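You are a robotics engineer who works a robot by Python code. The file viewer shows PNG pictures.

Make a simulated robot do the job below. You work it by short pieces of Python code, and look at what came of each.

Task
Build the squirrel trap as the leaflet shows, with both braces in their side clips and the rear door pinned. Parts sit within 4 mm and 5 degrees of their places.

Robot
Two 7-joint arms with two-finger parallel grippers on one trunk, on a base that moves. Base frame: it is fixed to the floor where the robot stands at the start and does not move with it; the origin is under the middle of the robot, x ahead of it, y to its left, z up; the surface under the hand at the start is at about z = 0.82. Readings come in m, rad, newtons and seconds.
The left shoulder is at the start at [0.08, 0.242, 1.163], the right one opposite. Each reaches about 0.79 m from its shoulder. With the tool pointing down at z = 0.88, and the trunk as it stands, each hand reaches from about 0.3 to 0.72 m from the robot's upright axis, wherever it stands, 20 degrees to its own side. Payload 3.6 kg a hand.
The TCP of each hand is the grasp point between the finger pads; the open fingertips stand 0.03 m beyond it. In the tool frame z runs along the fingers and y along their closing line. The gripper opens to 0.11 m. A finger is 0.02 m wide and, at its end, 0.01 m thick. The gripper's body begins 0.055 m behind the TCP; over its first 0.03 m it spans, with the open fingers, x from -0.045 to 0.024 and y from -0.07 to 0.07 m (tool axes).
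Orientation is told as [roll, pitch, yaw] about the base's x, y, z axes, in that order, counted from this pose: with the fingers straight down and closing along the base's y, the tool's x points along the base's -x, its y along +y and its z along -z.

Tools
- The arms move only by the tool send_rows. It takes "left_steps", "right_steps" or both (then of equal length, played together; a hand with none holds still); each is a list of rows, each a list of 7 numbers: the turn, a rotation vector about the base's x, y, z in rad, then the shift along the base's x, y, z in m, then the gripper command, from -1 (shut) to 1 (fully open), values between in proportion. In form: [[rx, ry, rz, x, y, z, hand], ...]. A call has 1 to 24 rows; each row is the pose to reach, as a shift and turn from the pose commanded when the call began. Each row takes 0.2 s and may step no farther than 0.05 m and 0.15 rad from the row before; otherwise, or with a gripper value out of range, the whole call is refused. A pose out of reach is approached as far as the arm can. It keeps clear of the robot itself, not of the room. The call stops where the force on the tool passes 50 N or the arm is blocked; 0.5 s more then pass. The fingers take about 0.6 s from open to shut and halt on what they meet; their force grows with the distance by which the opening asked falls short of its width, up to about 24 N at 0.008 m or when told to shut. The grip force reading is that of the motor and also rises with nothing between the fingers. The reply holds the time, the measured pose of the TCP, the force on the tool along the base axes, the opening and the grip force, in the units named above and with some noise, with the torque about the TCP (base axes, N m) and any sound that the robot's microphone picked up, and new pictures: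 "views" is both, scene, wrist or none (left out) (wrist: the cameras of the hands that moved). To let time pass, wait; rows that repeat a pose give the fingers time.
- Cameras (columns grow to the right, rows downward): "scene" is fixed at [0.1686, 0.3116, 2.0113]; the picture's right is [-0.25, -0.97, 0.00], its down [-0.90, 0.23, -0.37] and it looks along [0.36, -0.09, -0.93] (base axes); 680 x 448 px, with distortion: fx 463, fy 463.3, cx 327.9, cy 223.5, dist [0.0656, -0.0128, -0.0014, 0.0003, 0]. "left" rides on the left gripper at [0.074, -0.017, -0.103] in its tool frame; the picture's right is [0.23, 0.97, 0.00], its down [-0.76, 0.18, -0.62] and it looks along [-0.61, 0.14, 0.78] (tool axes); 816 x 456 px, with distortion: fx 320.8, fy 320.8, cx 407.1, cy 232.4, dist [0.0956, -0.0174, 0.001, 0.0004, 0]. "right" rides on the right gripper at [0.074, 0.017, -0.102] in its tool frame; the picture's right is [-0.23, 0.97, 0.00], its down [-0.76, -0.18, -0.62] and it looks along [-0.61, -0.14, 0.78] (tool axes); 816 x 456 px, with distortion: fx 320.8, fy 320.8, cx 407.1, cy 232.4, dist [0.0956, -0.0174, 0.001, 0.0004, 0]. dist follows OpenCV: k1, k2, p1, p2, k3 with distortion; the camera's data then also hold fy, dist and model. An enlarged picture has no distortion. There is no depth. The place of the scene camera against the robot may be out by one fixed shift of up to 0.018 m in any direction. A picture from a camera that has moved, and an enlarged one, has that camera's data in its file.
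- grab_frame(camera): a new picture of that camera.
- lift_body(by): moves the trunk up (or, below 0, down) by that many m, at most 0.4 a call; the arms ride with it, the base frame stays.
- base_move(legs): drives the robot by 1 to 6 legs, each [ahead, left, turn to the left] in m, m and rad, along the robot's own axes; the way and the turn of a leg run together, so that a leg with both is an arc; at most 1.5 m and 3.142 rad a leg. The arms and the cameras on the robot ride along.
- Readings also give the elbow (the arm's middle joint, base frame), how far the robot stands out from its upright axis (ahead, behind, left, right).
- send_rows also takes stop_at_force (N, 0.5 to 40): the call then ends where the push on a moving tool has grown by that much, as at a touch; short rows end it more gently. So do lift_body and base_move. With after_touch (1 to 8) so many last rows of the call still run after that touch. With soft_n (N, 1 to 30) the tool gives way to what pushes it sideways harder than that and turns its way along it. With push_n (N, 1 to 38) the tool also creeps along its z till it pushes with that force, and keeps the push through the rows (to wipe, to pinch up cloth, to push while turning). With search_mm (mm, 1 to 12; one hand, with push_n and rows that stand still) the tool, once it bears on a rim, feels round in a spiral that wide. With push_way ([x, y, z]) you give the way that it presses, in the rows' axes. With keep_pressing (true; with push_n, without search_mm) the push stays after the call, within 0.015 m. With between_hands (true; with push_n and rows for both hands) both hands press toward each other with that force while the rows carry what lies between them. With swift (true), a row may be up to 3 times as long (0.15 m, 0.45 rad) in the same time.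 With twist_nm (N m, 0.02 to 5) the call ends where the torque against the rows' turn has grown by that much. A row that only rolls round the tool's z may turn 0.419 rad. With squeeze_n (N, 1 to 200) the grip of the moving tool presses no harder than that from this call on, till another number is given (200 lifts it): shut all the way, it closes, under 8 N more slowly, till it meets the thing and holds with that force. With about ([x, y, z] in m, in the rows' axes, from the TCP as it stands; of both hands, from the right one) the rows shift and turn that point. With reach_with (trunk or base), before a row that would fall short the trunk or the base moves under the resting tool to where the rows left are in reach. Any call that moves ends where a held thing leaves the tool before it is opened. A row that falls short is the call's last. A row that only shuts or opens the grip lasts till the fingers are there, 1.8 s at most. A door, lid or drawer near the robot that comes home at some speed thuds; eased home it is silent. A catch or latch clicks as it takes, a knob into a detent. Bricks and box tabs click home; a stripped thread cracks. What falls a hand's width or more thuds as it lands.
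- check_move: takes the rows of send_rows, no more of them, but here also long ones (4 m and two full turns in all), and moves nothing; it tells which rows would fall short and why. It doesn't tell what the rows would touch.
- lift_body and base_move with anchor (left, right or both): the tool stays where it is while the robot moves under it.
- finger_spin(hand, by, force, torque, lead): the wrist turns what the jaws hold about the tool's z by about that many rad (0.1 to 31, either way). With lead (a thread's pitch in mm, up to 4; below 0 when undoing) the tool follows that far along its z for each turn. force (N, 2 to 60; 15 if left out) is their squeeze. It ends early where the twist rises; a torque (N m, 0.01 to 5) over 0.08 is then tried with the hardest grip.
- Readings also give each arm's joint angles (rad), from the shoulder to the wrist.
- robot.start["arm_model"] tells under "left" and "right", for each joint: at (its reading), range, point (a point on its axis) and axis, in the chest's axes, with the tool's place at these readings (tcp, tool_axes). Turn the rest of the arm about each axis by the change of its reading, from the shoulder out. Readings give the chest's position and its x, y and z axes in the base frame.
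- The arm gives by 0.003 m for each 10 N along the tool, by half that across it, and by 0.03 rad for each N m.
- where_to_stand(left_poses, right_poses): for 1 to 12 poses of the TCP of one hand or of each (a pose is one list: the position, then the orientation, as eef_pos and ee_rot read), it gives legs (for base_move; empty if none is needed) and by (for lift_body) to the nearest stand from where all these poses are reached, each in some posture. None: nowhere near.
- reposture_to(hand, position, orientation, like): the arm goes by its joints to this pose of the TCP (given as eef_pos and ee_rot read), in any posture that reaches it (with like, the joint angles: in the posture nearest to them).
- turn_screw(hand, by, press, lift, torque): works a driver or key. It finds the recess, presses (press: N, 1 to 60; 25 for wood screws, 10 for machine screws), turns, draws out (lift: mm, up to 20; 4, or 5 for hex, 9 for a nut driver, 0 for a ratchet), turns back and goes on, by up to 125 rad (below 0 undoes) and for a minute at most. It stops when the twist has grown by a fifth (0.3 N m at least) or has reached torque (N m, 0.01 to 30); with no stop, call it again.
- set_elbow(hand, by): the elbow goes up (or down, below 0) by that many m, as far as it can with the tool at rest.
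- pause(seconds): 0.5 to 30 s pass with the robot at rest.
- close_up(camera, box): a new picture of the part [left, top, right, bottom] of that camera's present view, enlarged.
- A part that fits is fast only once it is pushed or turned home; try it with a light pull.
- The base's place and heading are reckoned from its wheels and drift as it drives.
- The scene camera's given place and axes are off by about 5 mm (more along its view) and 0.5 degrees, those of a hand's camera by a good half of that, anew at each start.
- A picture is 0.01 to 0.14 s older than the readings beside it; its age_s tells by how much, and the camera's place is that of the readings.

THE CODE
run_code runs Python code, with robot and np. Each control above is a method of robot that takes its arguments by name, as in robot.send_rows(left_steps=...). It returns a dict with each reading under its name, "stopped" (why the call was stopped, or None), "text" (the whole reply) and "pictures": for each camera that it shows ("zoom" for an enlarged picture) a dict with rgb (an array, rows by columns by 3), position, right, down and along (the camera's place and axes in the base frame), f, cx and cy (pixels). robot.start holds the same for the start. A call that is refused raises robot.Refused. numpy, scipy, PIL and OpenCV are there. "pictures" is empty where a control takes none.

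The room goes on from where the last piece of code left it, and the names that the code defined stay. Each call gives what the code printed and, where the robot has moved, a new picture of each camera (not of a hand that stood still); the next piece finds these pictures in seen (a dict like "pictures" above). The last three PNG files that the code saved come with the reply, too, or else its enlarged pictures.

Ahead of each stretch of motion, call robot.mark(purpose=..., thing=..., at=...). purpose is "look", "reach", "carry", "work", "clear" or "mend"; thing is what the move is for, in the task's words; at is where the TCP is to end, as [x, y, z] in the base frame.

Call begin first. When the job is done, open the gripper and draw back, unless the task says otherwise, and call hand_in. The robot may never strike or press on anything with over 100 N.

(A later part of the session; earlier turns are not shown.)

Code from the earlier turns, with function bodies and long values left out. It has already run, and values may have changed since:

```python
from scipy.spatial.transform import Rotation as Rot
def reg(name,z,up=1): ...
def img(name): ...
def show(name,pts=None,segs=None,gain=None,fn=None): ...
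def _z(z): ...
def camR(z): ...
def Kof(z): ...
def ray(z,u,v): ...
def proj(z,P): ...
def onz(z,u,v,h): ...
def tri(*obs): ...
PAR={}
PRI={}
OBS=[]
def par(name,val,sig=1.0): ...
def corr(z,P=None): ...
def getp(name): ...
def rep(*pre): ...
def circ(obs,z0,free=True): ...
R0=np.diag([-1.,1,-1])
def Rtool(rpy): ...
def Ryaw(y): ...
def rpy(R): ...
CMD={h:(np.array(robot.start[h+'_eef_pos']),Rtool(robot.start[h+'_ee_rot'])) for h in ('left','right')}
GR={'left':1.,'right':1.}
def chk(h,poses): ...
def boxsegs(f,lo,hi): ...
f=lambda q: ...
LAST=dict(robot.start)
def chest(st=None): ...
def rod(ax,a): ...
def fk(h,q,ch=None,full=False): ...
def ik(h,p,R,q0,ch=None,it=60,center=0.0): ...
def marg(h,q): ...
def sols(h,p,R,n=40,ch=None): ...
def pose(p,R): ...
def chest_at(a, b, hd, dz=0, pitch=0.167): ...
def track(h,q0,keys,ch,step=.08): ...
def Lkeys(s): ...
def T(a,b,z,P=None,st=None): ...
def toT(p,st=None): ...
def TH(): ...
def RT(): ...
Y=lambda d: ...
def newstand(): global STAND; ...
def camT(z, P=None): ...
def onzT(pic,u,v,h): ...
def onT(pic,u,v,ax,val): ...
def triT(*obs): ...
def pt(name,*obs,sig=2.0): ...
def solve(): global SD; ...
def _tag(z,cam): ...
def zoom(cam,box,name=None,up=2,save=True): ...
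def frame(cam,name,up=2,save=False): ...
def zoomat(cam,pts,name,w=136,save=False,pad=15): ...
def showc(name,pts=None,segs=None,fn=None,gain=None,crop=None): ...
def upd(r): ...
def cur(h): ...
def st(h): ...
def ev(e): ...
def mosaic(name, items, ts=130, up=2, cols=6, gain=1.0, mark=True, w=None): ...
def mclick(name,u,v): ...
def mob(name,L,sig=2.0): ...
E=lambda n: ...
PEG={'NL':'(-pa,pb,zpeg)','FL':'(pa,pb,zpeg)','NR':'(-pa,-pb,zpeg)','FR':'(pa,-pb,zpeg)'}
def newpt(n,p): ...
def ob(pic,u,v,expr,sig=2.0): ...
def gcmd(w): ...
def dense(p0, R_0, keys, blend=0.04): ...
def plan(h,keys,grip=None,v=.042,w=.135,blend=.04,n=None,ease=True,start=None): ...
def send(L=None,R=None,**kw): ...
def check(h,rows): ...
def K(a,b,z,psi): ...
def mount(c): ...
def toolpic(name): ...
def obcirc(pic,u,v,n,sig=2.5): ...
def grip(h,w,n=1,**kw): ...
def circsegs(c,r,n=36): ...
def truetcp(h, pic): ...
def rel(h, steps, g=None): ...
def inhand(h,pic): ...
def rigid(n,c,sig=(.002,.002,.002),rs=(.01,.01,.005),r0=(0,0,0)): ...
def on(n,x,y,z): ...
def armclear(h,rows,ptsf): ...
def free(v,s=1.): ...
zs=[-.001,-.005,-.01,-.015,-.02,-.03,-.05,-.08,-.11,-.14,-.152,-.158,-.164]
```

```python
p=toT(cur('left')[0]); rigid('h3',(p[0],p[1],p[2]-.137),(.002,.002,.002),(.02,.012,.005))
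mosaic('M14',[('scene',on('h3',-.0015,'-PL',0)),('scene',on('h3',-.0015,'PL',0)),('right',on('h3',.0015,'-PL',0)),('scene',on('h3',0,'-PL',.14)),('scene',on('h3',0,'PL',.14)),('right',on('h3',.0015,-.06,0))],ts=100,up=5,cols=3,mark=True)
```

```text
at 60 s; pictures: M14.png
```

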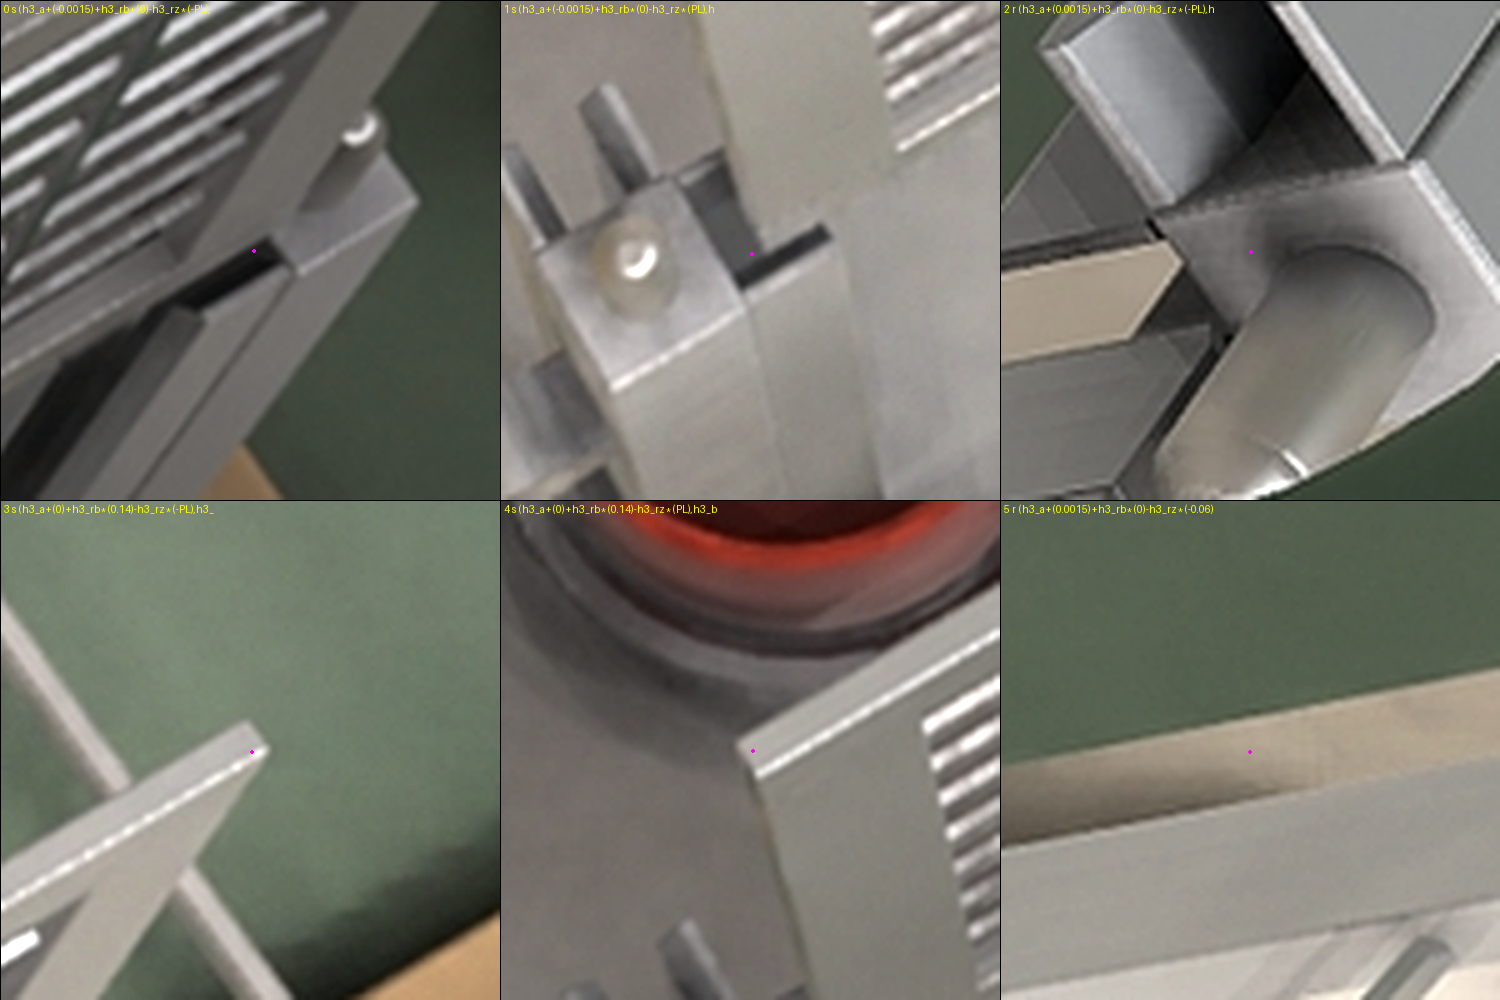

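```python
mob('M14',[(274,238),(766,256),(257,734),(747,760)],6)
mob('M14',[(1002,362,on('h3',.0015,free(-.155),0)),(1200,327,on('h3',.0015,free(-.163),0)),(1002,848,on('h3',.0015,free(-.05),0)),(1498,752,on('h3',.0015,free(-.07),0)),(1157,214,'(-pa+hw,-pb+hw,zpost)'),(1420,160,'(-pa+hw,-pb-hw,zpost)'),(636,259,PEG['NL']),(612,392,'(-pa-hw,pb+hw,zpost)'),(418,202,'(-pa-hw,-pb-hw,zpost)')],6)
solve(); rep('h3')
for y,z in (('-PL',0),('PL',0),(0,.137)): print(ev(on('h3',0,y,z)))
```

```text
rms (sigma units) 0.57
  big ('L6', 655, 662, '(1*pa,-1*pb,zpeg)') [3.  5.3]
  big ('L0t', 1394, 850, '(-fgx,.05485+fgd,fgz)') [-4.6 -5.2]
  big ('M8_1', 183, 193, '(pa,-pb,zpeg)') [6.9 5.4]
h3_a=-70.9±0.3; h3_b=-1.7±0.3; h3_z=965.9±0.8; h3_ra=-10.4±2.6; h3_rb=3.9±3.1; h3_rz=0.8±1.2
[-0.0708 -0.1643  0.9676]
[-0.071   0.1608  0.9643]
[-0.0704 -0.0003  1.1029]
at 60 s; pictures: none, as the robot has not moved
```

```python
robot.mark(purpose='mend',thing='near side panel',at=list(T(-.07,0,.964)))
st_=[(.0005,.001,.002,.007,0,0)]+[(.0005,.001,z,.007,0,0) for z in (0,-.004,-.009,-.02,-.05,-.08,-.11,-.13,-.137,-.143)]
r=send(rel('left',st_),stop_at_force=7)
```

```text
left T [-0.0708  0.0008  1.0198] rpy [ -0.29   0.74 -90.07] F(T) [ 2.5 -2.  -2.4] M(T) [-0.02 -0.16 -0.04] open 0.0029 gf 23.4 q [ 1.82  0.4  -1.73  2.13  2.14 -1.71  0.81] stopped stopped in row 8 (left hand): the force on the tool changed by as much as was asked; the commanded pose now lies on the row's line, as far along as the tool got
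  | left joints allow a turn about the tool's z of: [4.363, -3.316]
  | stopped in row 8 (left hand): the force on the tool changed by as much as was asked; the commanded pose now lies on the row's line, as far along as the tool got
at 65 s; pictures: scene, left
```

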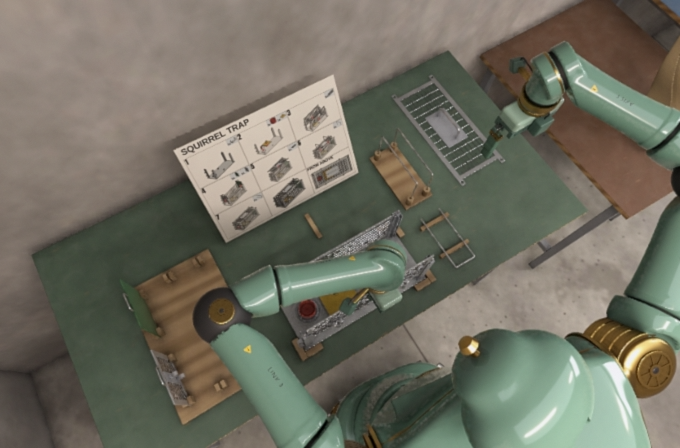

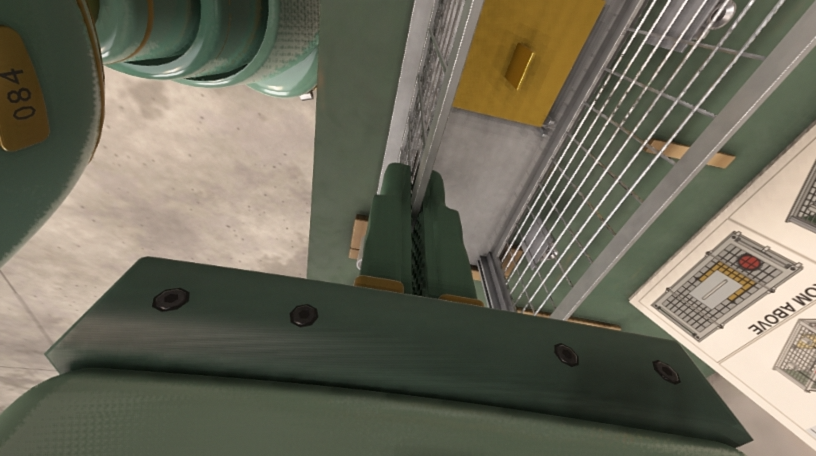

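```python
def tilt(R):
    # tilt about trap axes a,b and yaw psi (deg), R in trap axes
    M=R@R0.T; psi=np.arctan2(M[1,0]-M[0,1],M[0,0]+M[1,1]); v=Rot.from_matrix(M@Rot.from_euler('z',-psi).as_matrix()).as_rotvec()
    return np.degrees([v[0],v[1],psi]).round(2)
def st(h):
    p,R=cur(h)
    print(h,'T',toT(p).round(4),'ra,rb,psi',tilt(RT().T@R),'F',(RT().T@np.array(LAST[h+'_force'])).round(1),'M',(RT().T@np.array(LAST[h+'_ft_torque'])).round(2),'open',LAST[h+'_opening'],'gf',LAST[h+'_grip_force'],'q',np.round(LAST[h+'_joint angles'],2))
def send(L=None,R=None,**kw):
    a={}
    if L is not None and R is not None:
        n=max(len(L),len(R)); L=L+[L[-1]]*(n-len(L)); R=R+[R[-1]]*(n-len(R))
    if L is not None: a['left_steps']=L
    if R is not None: a['right_steps']=R
    r=upd(robot.send_rows(**a,**kw))
    for h,x in (('left',L),('right',R)):
        if x is not None: GR[h]=x[-1][6]; st(h)
    for l in r['text'].split('\n'):
        if not l.startswith(('left_','right_','time_s','trunk travel','robot x','stands out','chest','left joints allow','right joints allow')): print('  |',l[:260])
    return r
robot.mark(purpose='carry',thing='near side panel',at=list(T(-.07,0,.964)))
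r=send(rel('left',[(.0005,-.0005,z,-.001,-.003,0) for z in (-.004,-.02,-.04,-.05,-.056,-.062)]),stop_at_force=8)
mosaic('M15',[('scene','(-pa,-.1625,.967)'),('scene','(-pa,.1625,.967)'),('right','(-pa,-.1625,.967)')],ts=130,up=3,cols=3)
```

```text
left T [-0.0692 -0.0004  0.9633] ra,rb,psi [  0.92   0.63 -90.  ] F [-0.1  0.2 -4.7] M [-0.02 -0.06 -0.02] open 0.0029 gf 23.8 q [ 1.68  0.38 -1.79  2.09  1.97 -1.66  0.79]
  | stopped in row 6 (left hand): the force on the tool changed by as much as was asked; the commanded pose now lies on the row's line, as far along as the tool got
at 68 s; pictures: scene, left, M15.png
```

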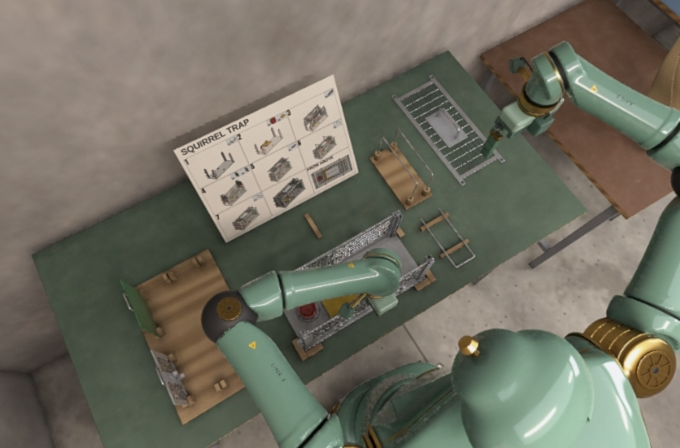

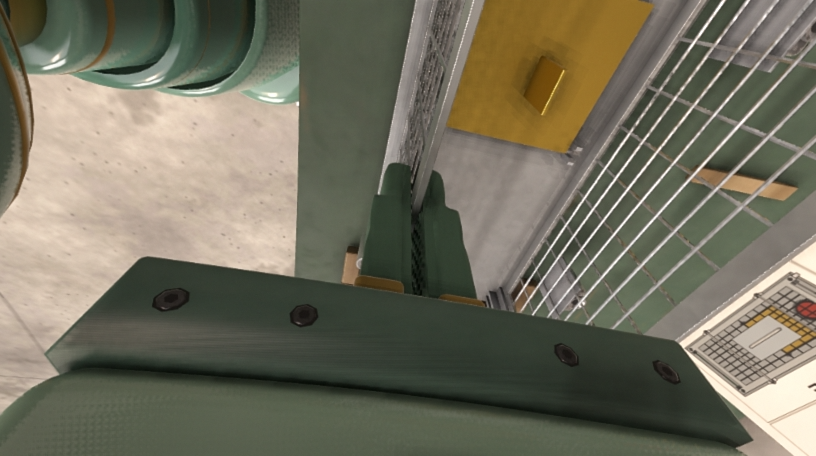

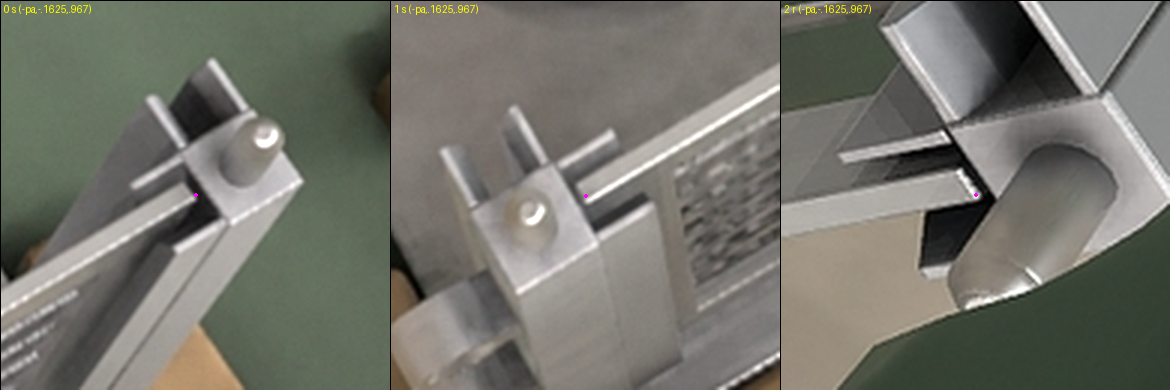

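```python
robot.mark(purpose='clear',thing='near side panel',at=list(T(-.07,0,1.04)))
r=grip('left',.03)
print(getp('rdf'),getp('rdn'),getp('gdf'),getp('gdn'))
rd=(getp('rdf')+getp('rdn'))/2; gd=(getp('gdf')+getp('gdn'))/2
CMD['left']=cur('left')
print(chk('left',[K(-.07,0,1.07,-90),K(rd[0],rd[1],1.07,-179),K(rd[0],rd[1],.985,-179),K(rd[0],rd[1],1.16,-179),K(0,.32,1.16,-90),K(0,.17,1.16,0),K(0,.17,.985,0),K(0,.17,1.07,0),K(gd[0],gd[1],1.07,0),K(gd[0],gd[1],.985,0),K(gd[0],gd[1],1.16,0),K(0,-.17,1.16,0),K(0,-.17,.985,0)])['text'])
p=toT(cur('left')[0])
L=plan('left',[K(p[0],p[1],1.00,-90),K(p[0],p[1]+.01,1.075,-92),K(rd[0],rd[1],1.075,-176),K(rd[0],rd[1],1.02,-179.99),K(rd[0],rd[1],.985,-179.99)],grip=[gcmd(.03)]*2+[gcmd(.035)]*3,blend=[0,.03,.04,0])
if check('left',L):
    robot.mark(purpose='reach',thing='rear door',at=list(T(rd[0],rd[1],.985)))
    r=send(L)
```

```text
left T [-0.0684 -0.0008  0.9619] ra,rb,psi [  0.92   0.74 -90.  ] F [ 0.6  0.3 -0.2] M [-0.03  0.02  0.  ] open 0.0299 gf 0.0 q [ 1.68  0.38 -1.8   2.08  1.97 -1.66  0.78]
[0.0723 0.4671 0.9705] [-0.0529  0.4677  0.969 ] [0.2513 0.4666 0.9704] [0.1254 0.4663 0.9715]
every row is in reach
19 rows: every row is in reach
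left T [0.008  0.4673 0.9851] ra,rb,psi [  -0.29    0.05 -179.5 ] F [-0.4 -0.5  0.3] M [0.   0.01 0.  ] open 0.035 gf 0.1 q [ 1.5   1.63 -1.53  1.83  2.07 -1.71 -2.26]
at 73 s; pictures: scene, left
```

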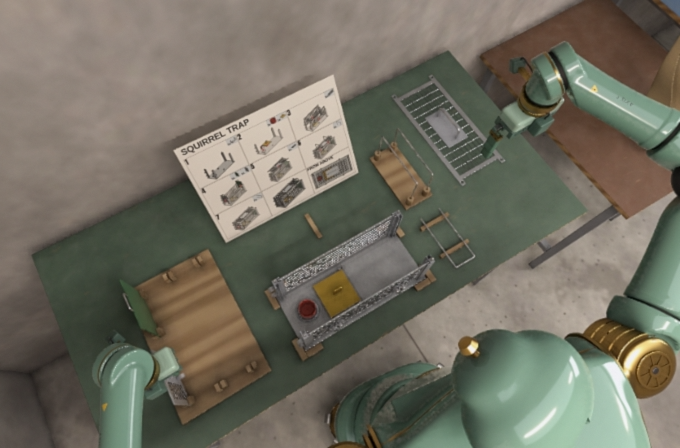

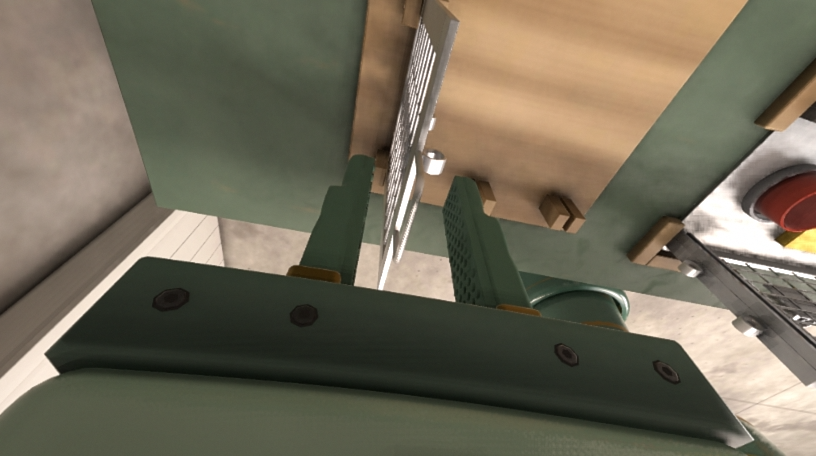

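```python
mosaic('M16',[('left',E('rdf')),('left',(.014,.4525,.930)),('left',(.014,.4525,.870)),('left','(-eai,eb,ez1)'),('left','(-eai,eb,ez2)'),('left',(.0723,.467,.830))],ts=190,cols=3,gain=.9)
zoom('left',[350,130,500,290],'L12')
```

```text
out of view left (0.0723, 0.467, 0.83)
at 73 s; pictures: M16.png, L12.png
```

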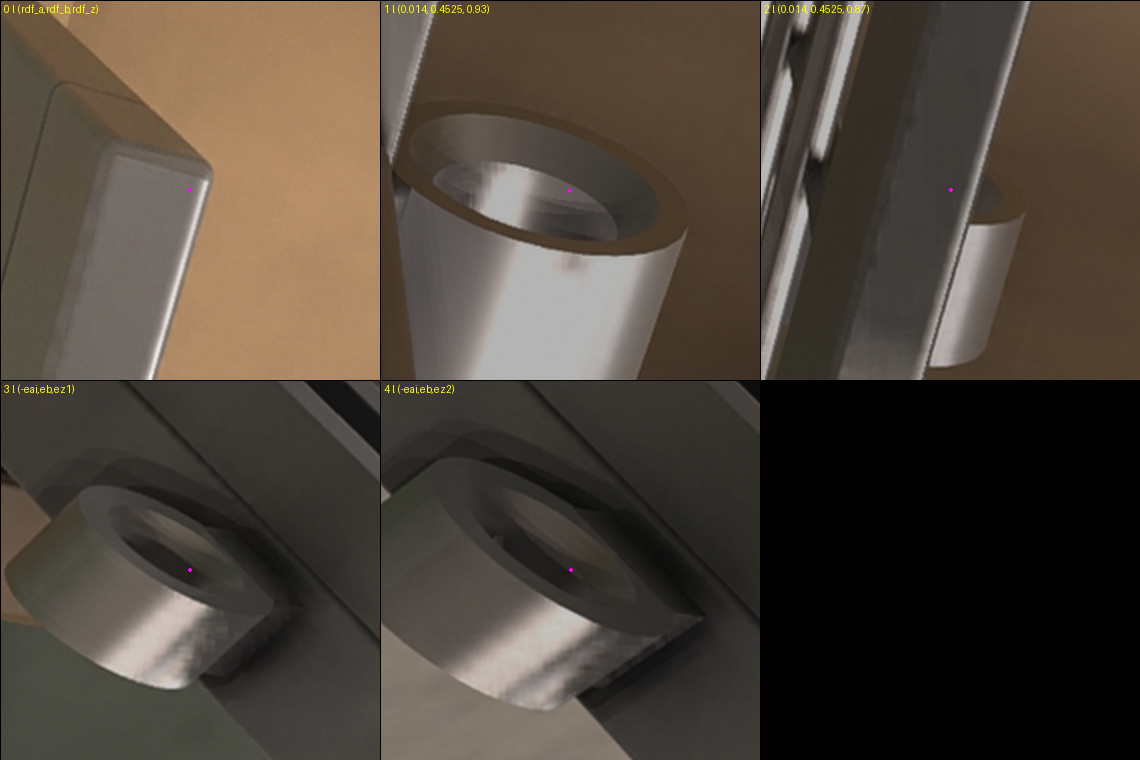

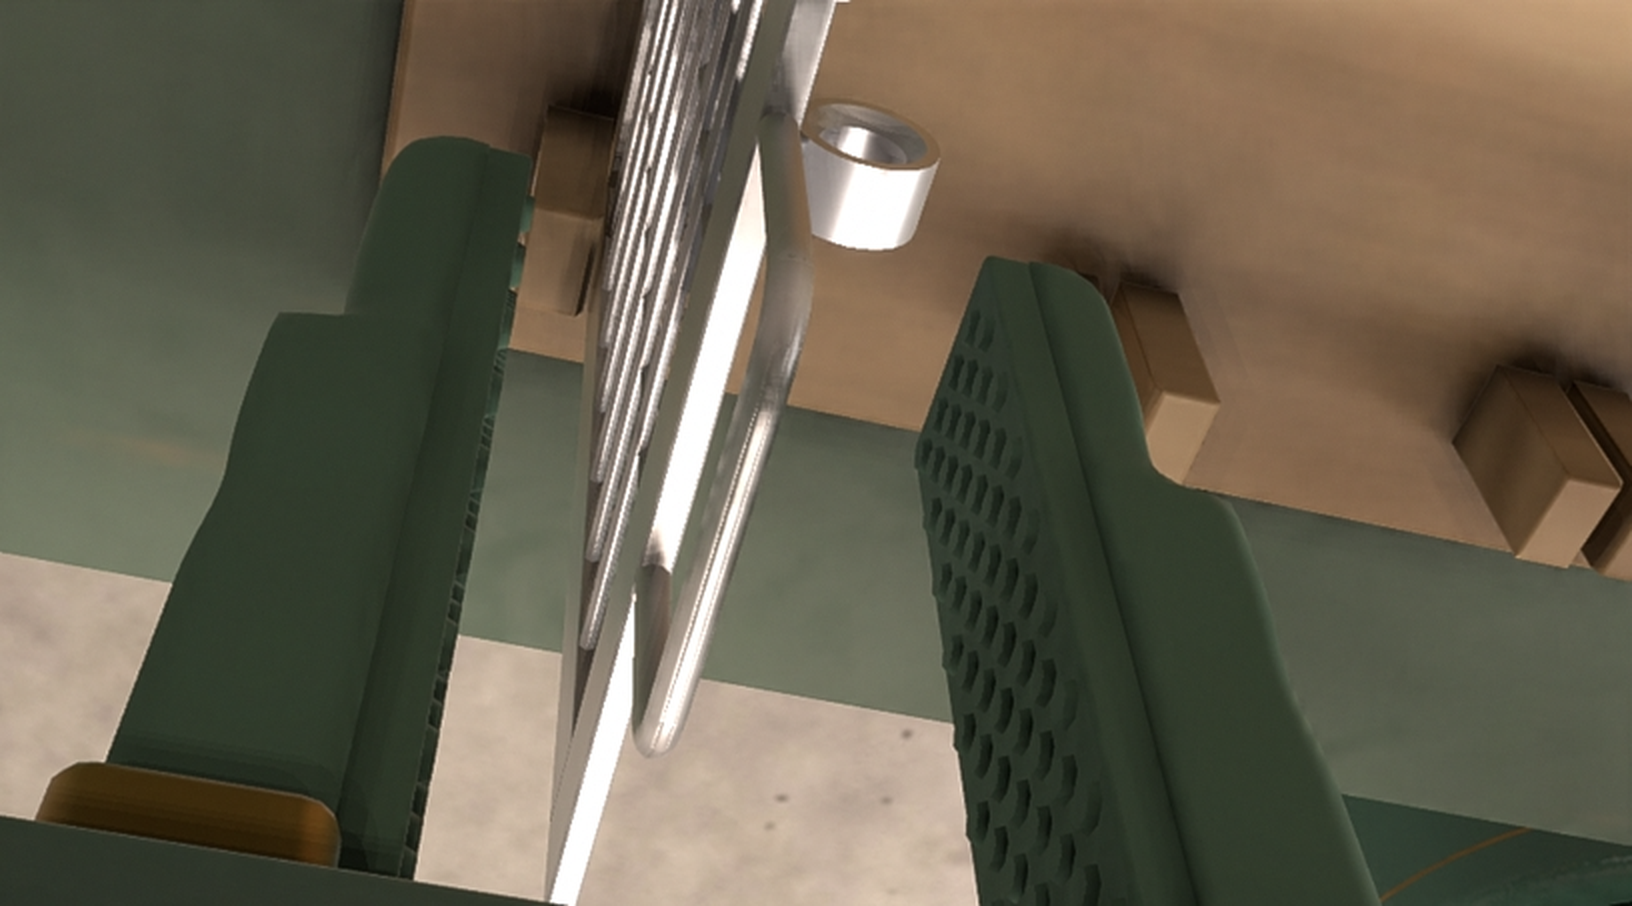

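```python
mob('M16',[(163,160),(176,550),(553,547)],4); solve()
p,R=truetcp('left','M16_0'); rd=(getp('rdf')+getp('rdn'))/2; print(p,tilt(R),rd,'door eye',onT('M16_1',158,177,0,rd[0]+.004))
robot.mark(purpose='reach',thing='rear door',at=list(cur('left')[0]))
r=grip('left',0)
mosaic('M17',[('left',E('rdf'))],ts=190,gain=.9)
offa=rd[0]-p[0]
p=toT(cur('left')[0])
L=plan('left',[K(p[0],p[1],1.02,-179.5),K(p[0],p[1],1.07,-179.5),K(p[0],.40,1.16,-150),K(offa,.20,1.165,-15),K(offa,.17,1.165,0),K(offa,.17,1.14,0)],blend=[0,.02,.04,.02,.012],v=.045,w=.148)
print(len(L))
```

```text
rms (sigma units) 0.57
  big ('L6', 655, 662, '(1*pa,-1*pb,zpeg)') [3.1 5.4]
  big ('L0t', 1394, 850, '(-fgx,.05485+fgd,fgz)') [-4.7 -5.3]
  big ('M8_1', 183, 193, '(pa,-pb,zpeg)') [7.  5.3]
[0.008  0.4647 0.9849] [  -0.34   -0.01 -179.66] [0.0097 0.4676 0.9696] door eye [0.0137 0.4534 0.9301]
left T [0.0073 0.4663 0.9859] ra,rb,psi [  0.17  -0.   179.99] F [-1.1  4.3  2. ] M [0.25 0.01 0.04] open 0.0036 gf 23.6 q [ 1.5   1.62 -1.53  1.84  2.06 -1.72 -2.26]
26
at 74 s; pictures: scene, left, M17.png
```

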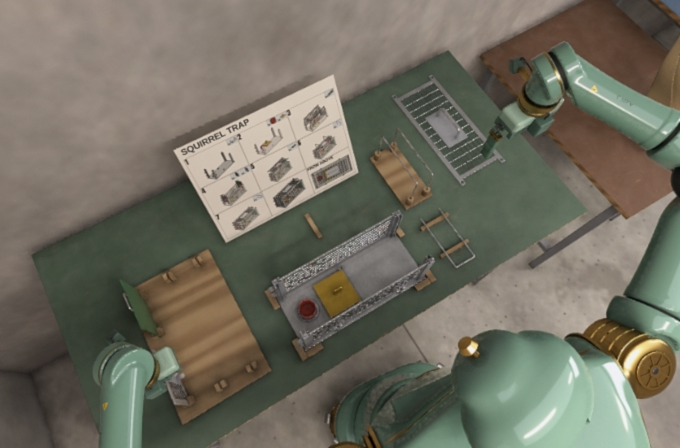

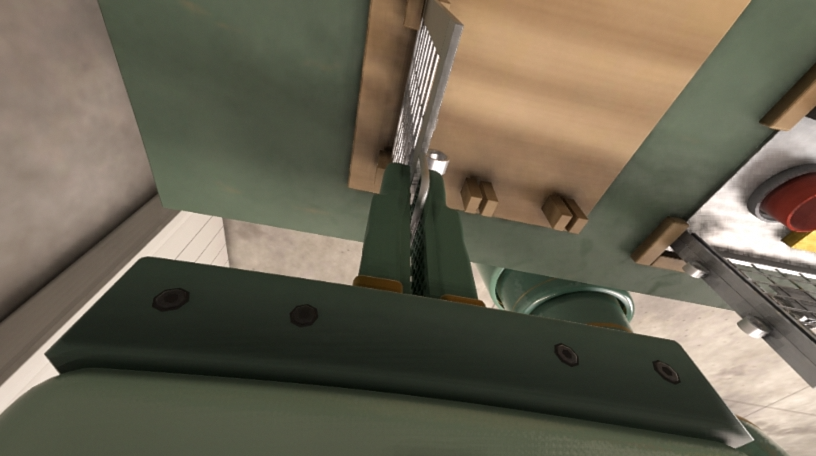

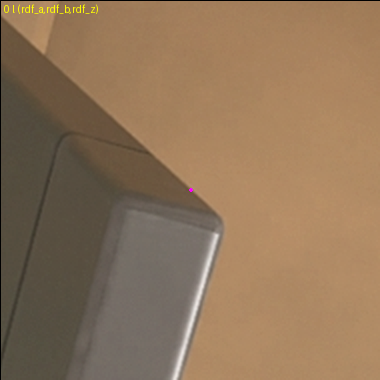

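```python
offa=.002
robot.mark(purpose='carry',thing='rear door',at=list(T(offa,.17,.982)))
r=send(rel('left',[(0,.002,.012),(0,.002,.035),(0,.002,.05)]))
p=toT(cur('left')[0])
L=plan('left',[K(p[0],.44,1.11,-150),K(p[0],.36,1.165,-100),K(offa,.19,1.165,-20),K(offa,.17,1.14,0)],blend=[.04,.05,.015],v=.045,w=.147)
if len(L)<=24 and check('left',L):
    r=send(L)
    p=toT(cur('left')[0]); rigid('h4',(p[0]-offa,p[1],p[2]-.156),(.002,.003,.001),(.02,.012,.01)); par('DL',.0626,.0002)
    mosaic('M18',[('scene',on('h4','-DL',0,0)),('scene',on('h4','DL',0,0)),('scene',on('h4','-DL',0,.14)),('left',on('h4','-DL',0,.14)),('left',on('h4','DL',0,0)),('left',on('h4','-DL',0,0)),('left',PEG['FL']),('left',PEG['NL'])],ts=190,cols=4)
else: print(len(L))
```

```text
left T [0.0085 0.4693 1.0334] ra,rb,psi [ -0.29   0.   179.93] F [ 0.7  0.3 -2.8] M [ 0.01 -0.02  0.01] open 0.0036 gf 23.7 q [ 1.54  1.64 -1.42  1.84  2.2  -1.91 -2.19]
23 rows: left hand would fall short: row 23 (row 23: joint 5, 7 at its end (1 is at the shoulder); short by 0.002 m and 0.75 rad; another posture of the arm reaches the last pose; with reach_with the robot looks for a place from which the rows are in reach)
23
at 75 s; pictures: scene, left
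```

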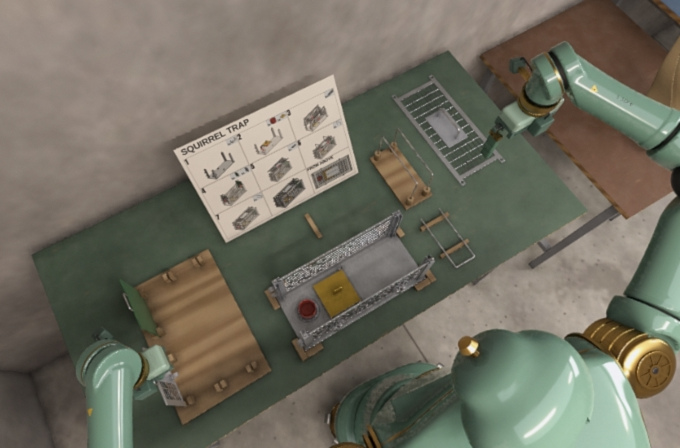

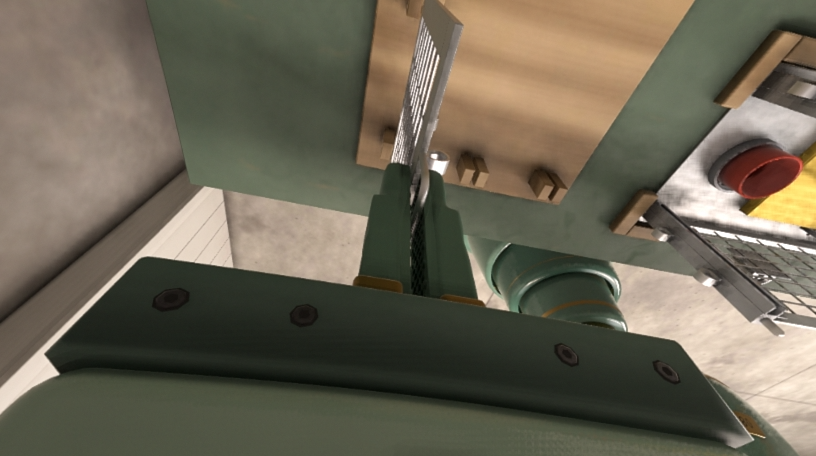

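```python
def unwrap(rows):
    prev=np.zeros(3); out=[]
    for r_ in rows:
        v=np.array(r_[:3]); n=np.linalg.norm(v)
        if n>1e-6:
            alt=v*(1-2*np.pi/n)
            if np.linalg.norm(alt-prev)<np.linalg.norm(v-prev): v=alt
        prev=v; out.append([float(x) for x in v]+list(r_[3:]))
    return out
print(np.round(L[-2:],3))
L=unwrap(plan('left',[K(p[0],.44,1.10,-150),K(p[0],.36,1.16,-100),K(offa,.19,1.16,-20),K(offa,.17,1.14,0)],blend=[.04,.05,.015],v=.045,w=.147))
if len(L)<=24 and check('left',L):
    r=send(L)
    p=toT(cur('left')[0]); rigid('h4',(p[0]-offa,p[1],p[2]-.156),(.002,.003,.001),(.02,.012,.01)); par('DL',.0626,.0002)
    mosaic('M18',[('scene',on('h4','-DL',0,0)),('scene',on('h4','DL',0,0)),('scene',on('h4','-DL',0,.14)),('left',on('h4','-DL',0,.14)),('left',on('h4','DL',0,0)),('left',on('h4','-DL',0,0)),('left',PEG['FL']),('left',PEG['NL'])],ts=190,cols=4)
```

```text
[[-0.002  0.007  3.103  0.076 -0.287  0.109 -1.   ]
 [ 0.002 -0.008 -3.14   0.077 -0.289  0.107 -1.   ]]
23 rows: every row is in reach
left T [0.0013 0.1712 1.1422] ra,rb,psi [ 0.11 -0.06  0.13] F [ 0.4 -0.7 -1.5] M [ 0.    0.01 -0.05] open 0.0036 gf 24.4 q [ 2.15  0.96 -1.73  2.1   2.56 -1.99  1.94]
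out of view left (h4_a+(-DL)+h4_rb*(0)-h4_rz*(0),h4_b+(0)+h4_rz*(-DL)-h4_ra*(0),h4_z+(0)+h4_ra*(0)-h4_rb*(-DL))
out of view left (-pa,pb,zpeg)
at 80 s; pictures: scene, left, M18.png
```

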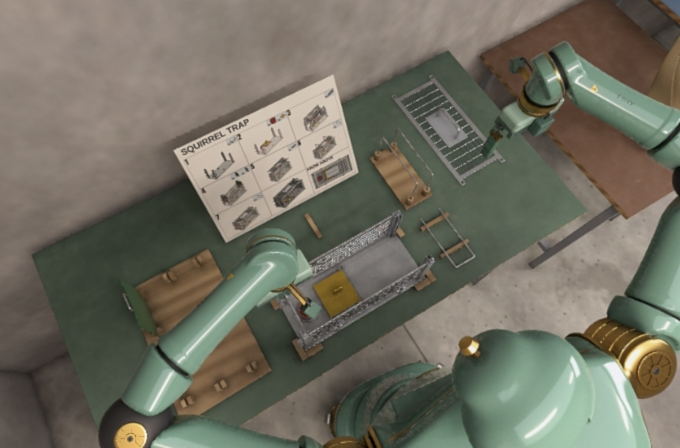

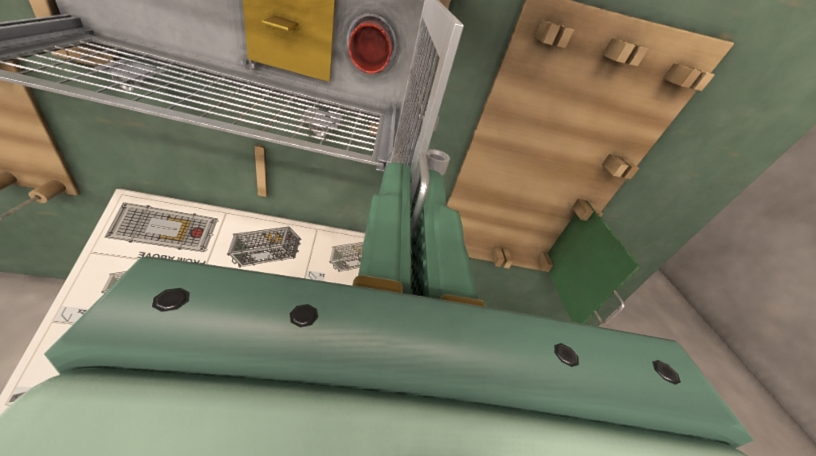

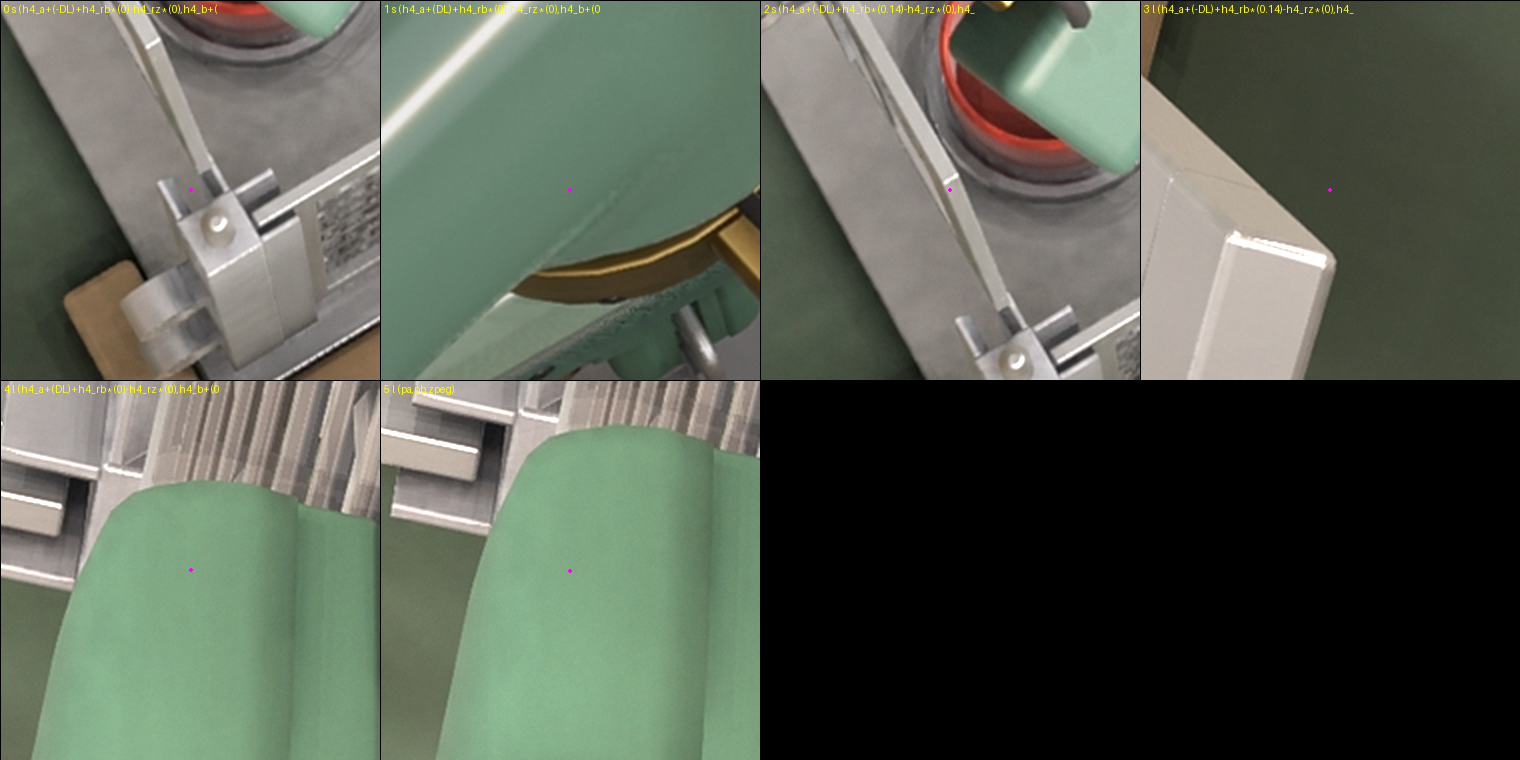

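```python
mob('M18',[(206,171),(951,180),(1280,250),(216,223,PEG['NL']),(103,468,'(pa-hw,pb-hw,zpost)'),(75,590,'(pa+hw,pb-hw,zpost)'),(155,382,on('h4',free(.05),-.0015,0)),(142,480,on('h4',free(.06),-.0015,0))],3)
solve(); rep('h4')
mosaic('M19',[('left',on('h4',-.03,-.0015,0)),('left','(fa,fb+fw,zf)'),('left',on('h4',0.0,.0145,.1)),('right',on('h4','-DL',-.0015,0))],ts=190,cols=4)
```

```text
rms (sigma units) 0.57
  big ('L6', 655, 662, '(1*pa,-1*pb,zpeg)') [3.1 5.4]
  big ('L0t', 1394, 850, '(-fgx,.05485+fgd,fgz)') [-4.7 -5.3]
  big ('M8_1', 183, 193, '(pa,-pb,zpeg)') [7.  5.2]
h4_a=0.7±0.6; h4_b=167.4±0.3; h4_z=986.4±0.9; h4_ra=-21.8±3.9; h4_rb=-0.5±4.0; h4_rz=1.5±4.6
out of view right (h4_a+(-DL)+h4_rb*(0)-h4_rz*(-0.0015),h4_b+(-0.0015)+h4_rz*(-DL)-h4_ra*(0),h4_z+(0)+h4_ra*(-0.0015)-h4_rb*(-DL))
at 80 s; pictures: M19.png
```

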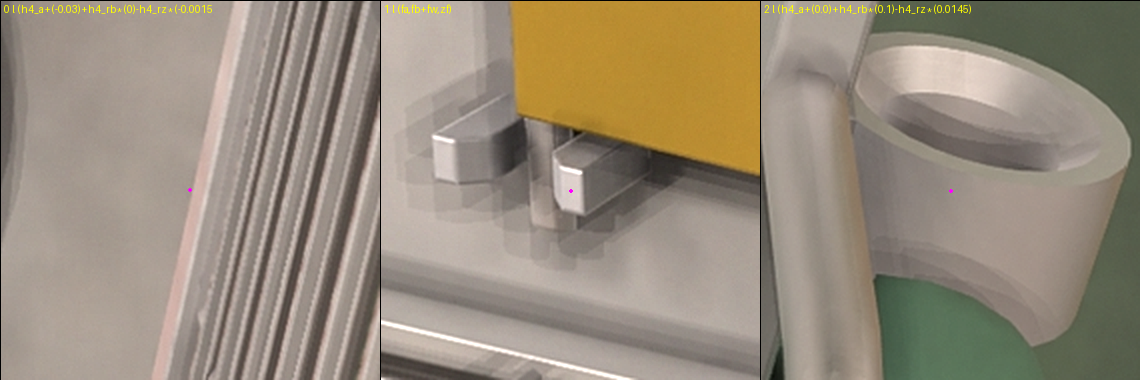

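```python
mob('M19',[(193,190,on('h4',free(-.03),-.0015,0)),(570,191),(445,158,'(fa,fb-fw,zf)'),(988,108,on('h4',-.004,free(.0145,.0005),.1))],3)
solve(); rep('h4')
ra=-PAR['h4_ra']*.85; da=-PAR['h4_a']; db=.17-(PAR['h4_b']+ra*.156); print(ra,da,db)
robot.mark(purpose='carry',thing='rear door',at=list(T(.001,.17,.982)))
zs=[-.001,-.005,-.01,-.015,-.02,-.03,-.05,-.08,-.11,-.14,-.152,-.158,-.165]
r=send(rel('left',[(da,db,z,ra,0,0) for z in zs]),stop_at_force=7)
```

```text
rms (sigma units) 0.57
  big ('L6', 655, 662, '(1*pa,-1*pb,zpeg)') [3.2 5.4]
  big ('L0t', 1394, 850, '(-fgx,.05485+fgd,fgz)') [-4.7 -5.3]
  big ('M8_1', 183, 193, '(pa,-pb,zpeg)') [7.  5.2]
h4_a=0.6±0.6; h4_b=167.5±0.2; h4_z=986.2±0.7; h4_ra=-21.0±1.9; h4_rb=0.0±3.9; h4_rz=1.0±2.7
0.017884305666265893 -0.0005692780924470901 -0.0002805699261465844
left T [0.0018 0.1699 0.984 ] ra,rb,psi [1.26 0.17 0.07] F [ 0.3  0.8 -0.7] M [ 0.06 -0.05 -0.01] open 0.0036 gf 23.9 q [ 1.74  0.96 -1.8   2.15  2.01 -1.7   1.87]
  | stopped in row 13 (left hand): the force on the tool changed by as much as was asked; the commanded pose now lies on the row's line, as far along as the tool got
at 88 s; pictures: scene, left
```

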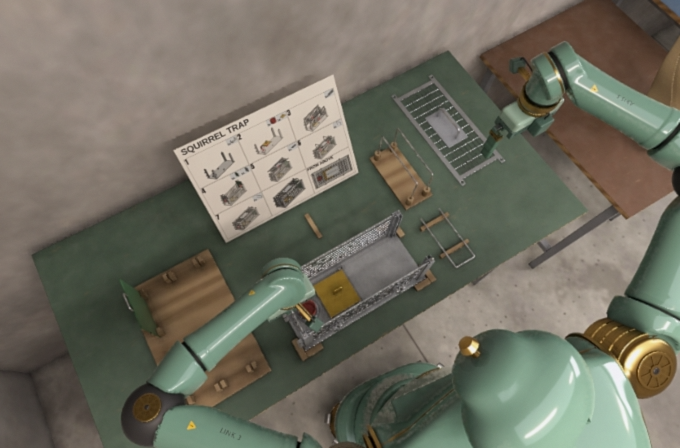

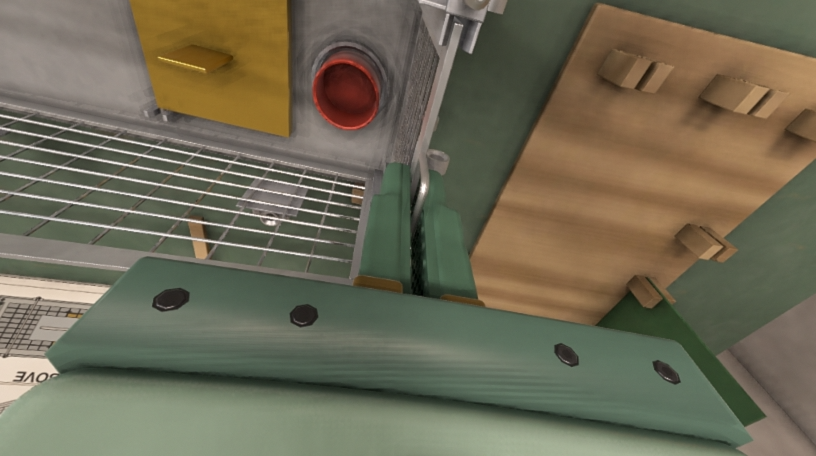

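```python
_plan=plan
def plan(*a,**k): return unwrap(_plan(*a,**k))
robot.mark(purpose='clear',thing='rear door',at=list(T(0,.17,1.05)))
r=grip('left',.03)
gd=(getp('gdf')+getp('gdn'))/2; p=toT(cur('left')[0])
L=plan('left',[K(p[0],p[1],1.02,0),K(p[0]+.005,p[1]+.005,1.07,0),K(gd[0],gd[1],1.07,0),K(gd[0],gd[1],1.02,0),K(gd[0],gd[1],.985,0)],grip=[gcmd(.03)]*2+[gcmd(.035)]*3,blend=[0,.025,.03,0])
if check('left',L):
    robot.mark(purpose='reach',thing='front door',at=list(T(gd[0],gd[1],.985)))
    r=send(L)
    mosaic('M20',[('left',E('gdn')),('left',E('gdf')),('scene','(-.0626,pb,.967)'),('scene','(.0626,pb,.967)'),('scene','(0,eb,ez2)'),('scene',E('gdn'))],ts=130,up=3,cols=3)
```

```text
left T [0.0011 0.1679 0.9821] ra,rb,psi [1.26 0.23 0.18] F [ 0.4 -0.2 -0.2] M [0.01 0.01 0.  ] open 0.0308 gf 0.0 q [ 1.74  0.95 -1.8   2.15  2.01 -1.7   1.87]
14 rows: every row is in reach
left T [0.1894 0.4708 0.9851] ra,rb,psi [-0.17 -0.29  0.01] F [-0.7  0.   0.5] M [-0.02  0.03  0.  ] open 0.0347 gf 0.0 q [ 1.59  0.99 -1.56  0.86  2.13 -1.78  0.56]
at 92 s; pictures: scene, left, M20.png
```

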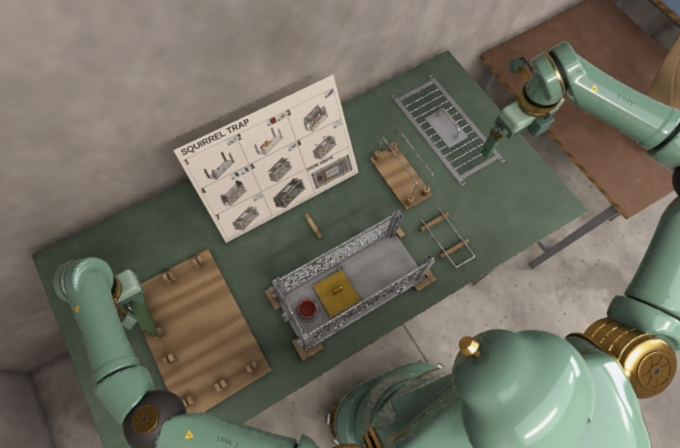

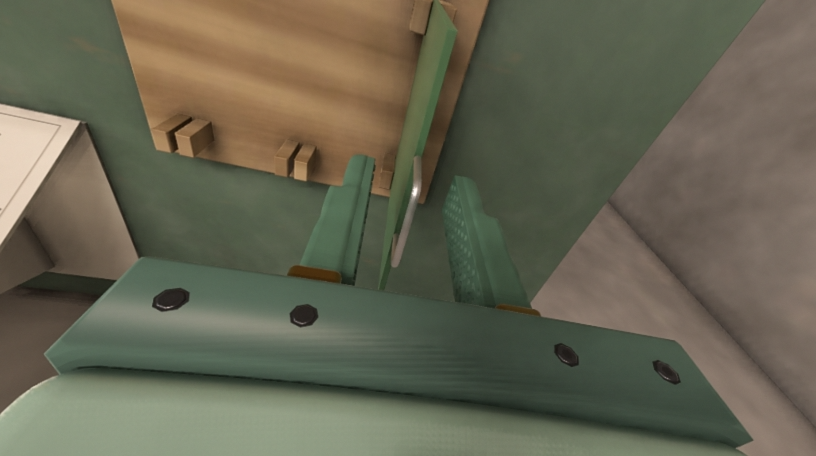

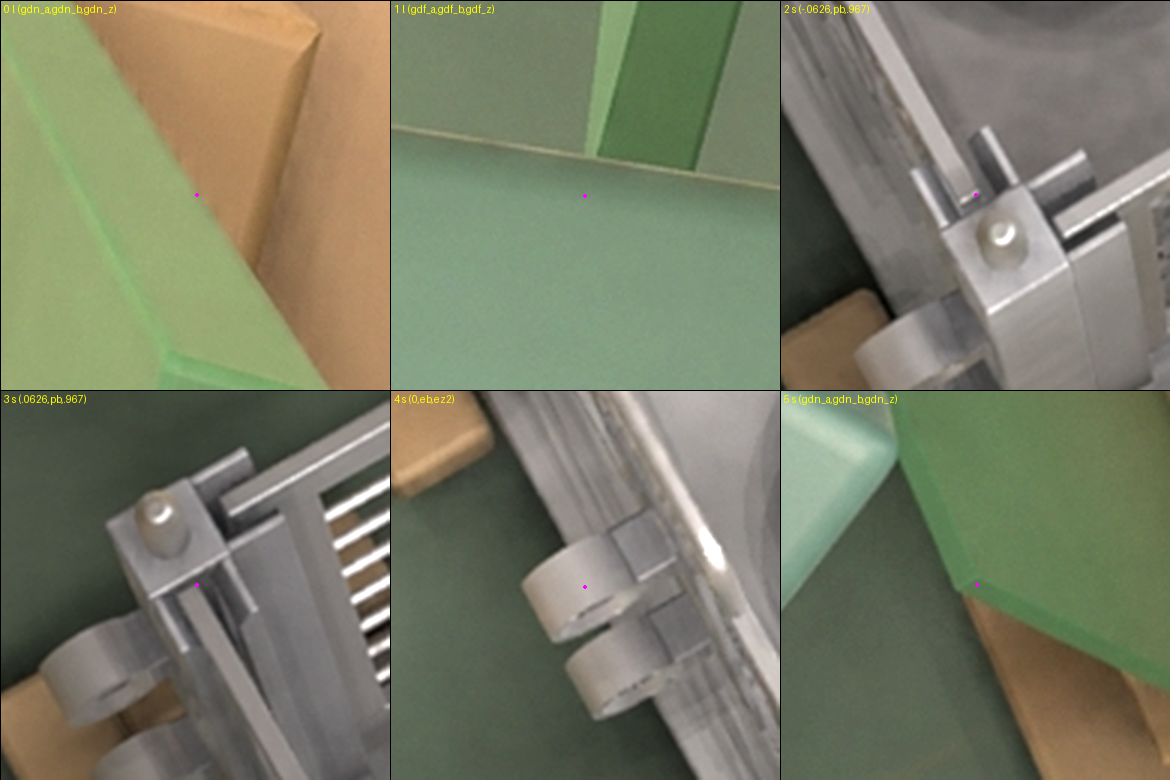

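```python
mosaic('M21',[('left',tuple(getp('gdn')+[.0025,.001,-.001]))],ts=190,up=2)
mob('M20',[(967,584)],4); mob('M20',[(250,374),(647,164,'(%s,gdf_b,gdf_z)'%free(.245))],6); PRI['gdn_z']=(.9698,.0005); PRI['gdf_z']=(.9698,.0005)
solve(); print(getp('gdn'),getp('gdf')); p,R=truetcp('left','M20_0'); print(p,tilt(R))
```

```text
rms (sigma units) 0.57
  big ('L6', 655, 662, '(1*pa,-1*pb,zpeg)') [3.2 5.4]
  big ('L0t', 1394, 850, '(-fgx,.05485+fgd,fgz)') [-4.8 -5.3]
  big ('M8_1', 183, 193, '(pa,-pb,zpeg)') [7.  5.2]
[0.127  0.4679 0.9699] [0.2521 0.4679 0.9697]
[0.1891 0.4703 0.9853] [-0.25 -0.19 -0.04]
at 92 s; pictures: M21.png
```

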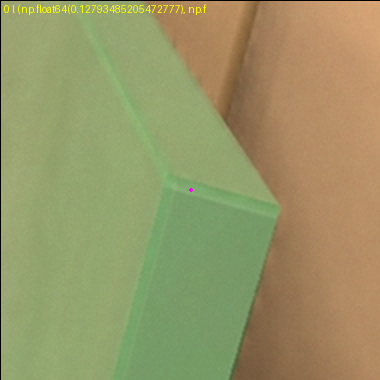

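```python
robot.mark(purpose='reach',thing='front door',at=list(T(.1895,.468,.985)))
d=(.0003,-.0024,0)
r=send(rel('left',[d],g=gcmd(.025))+rel('left',[d],g=-1)*3)
assert .002<LAST['left_opening']<.006
p=toT(cur('left')[0])
L=plan('left',[K(p[0],p[1],1.03,0),K(p[0],p[1]-.005,1.07,0),K(.14,.30,1.165,0),K(0,-.17,1.165,0),K(0,-.17,1.14,0)],blend=[0,.025,.05,.018],v=.045)
if len(L)<=24 and check('left',L):
    robot.mark(purpose='carry',thing='front door',at=list(T(0,-.17,.982)))
    r=send(L)
    p=toT(cur('left')[0]); rigid('h5',(p[0],p[1],p[2]-.1555),(.002,.003,.001),(.02,.012,.01))
    mosaic('M22',[('scene',on('h5','-DL',0,0)),('scene',on('h5','DL',0,0)),('right',on('h5','DL',0,0)),('right',on('h5','-DL',0,0)),('left',on('h5','-DL',0,.14)),('left',on('h5',-.03,-.0015,0)),('left','(fa,fb-fw,zf)'),('left',E('pinL'))],ts=190,cols=4)
```

```text
left T [0.1885 0.4693 0.9859] ra,rb,psi [ 0.34 -0.34  0.2 ] F [0.1 3.3 0.5] M [ 0.32 -0.11 -0.01] open 0.0029 gf 24.1 q [ 1.63  1.   -1.63  0.88  2.15 -1.76  0.57]
19 rows: every row is in reach
left T [ 0.0014 -0.1718  1.1416] ra,rb,psi [-0.4   0.46  0.08] F [ 0.6 -0.3 -1.7] M [-0.02 -0.02  0.01] open 0.0026 gf 24.0 q [ 2.09 -0.16 -1.74  1.21  2.6  -1.81  2.02]
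at 97 s; pictures: scene, left, M22.png
```

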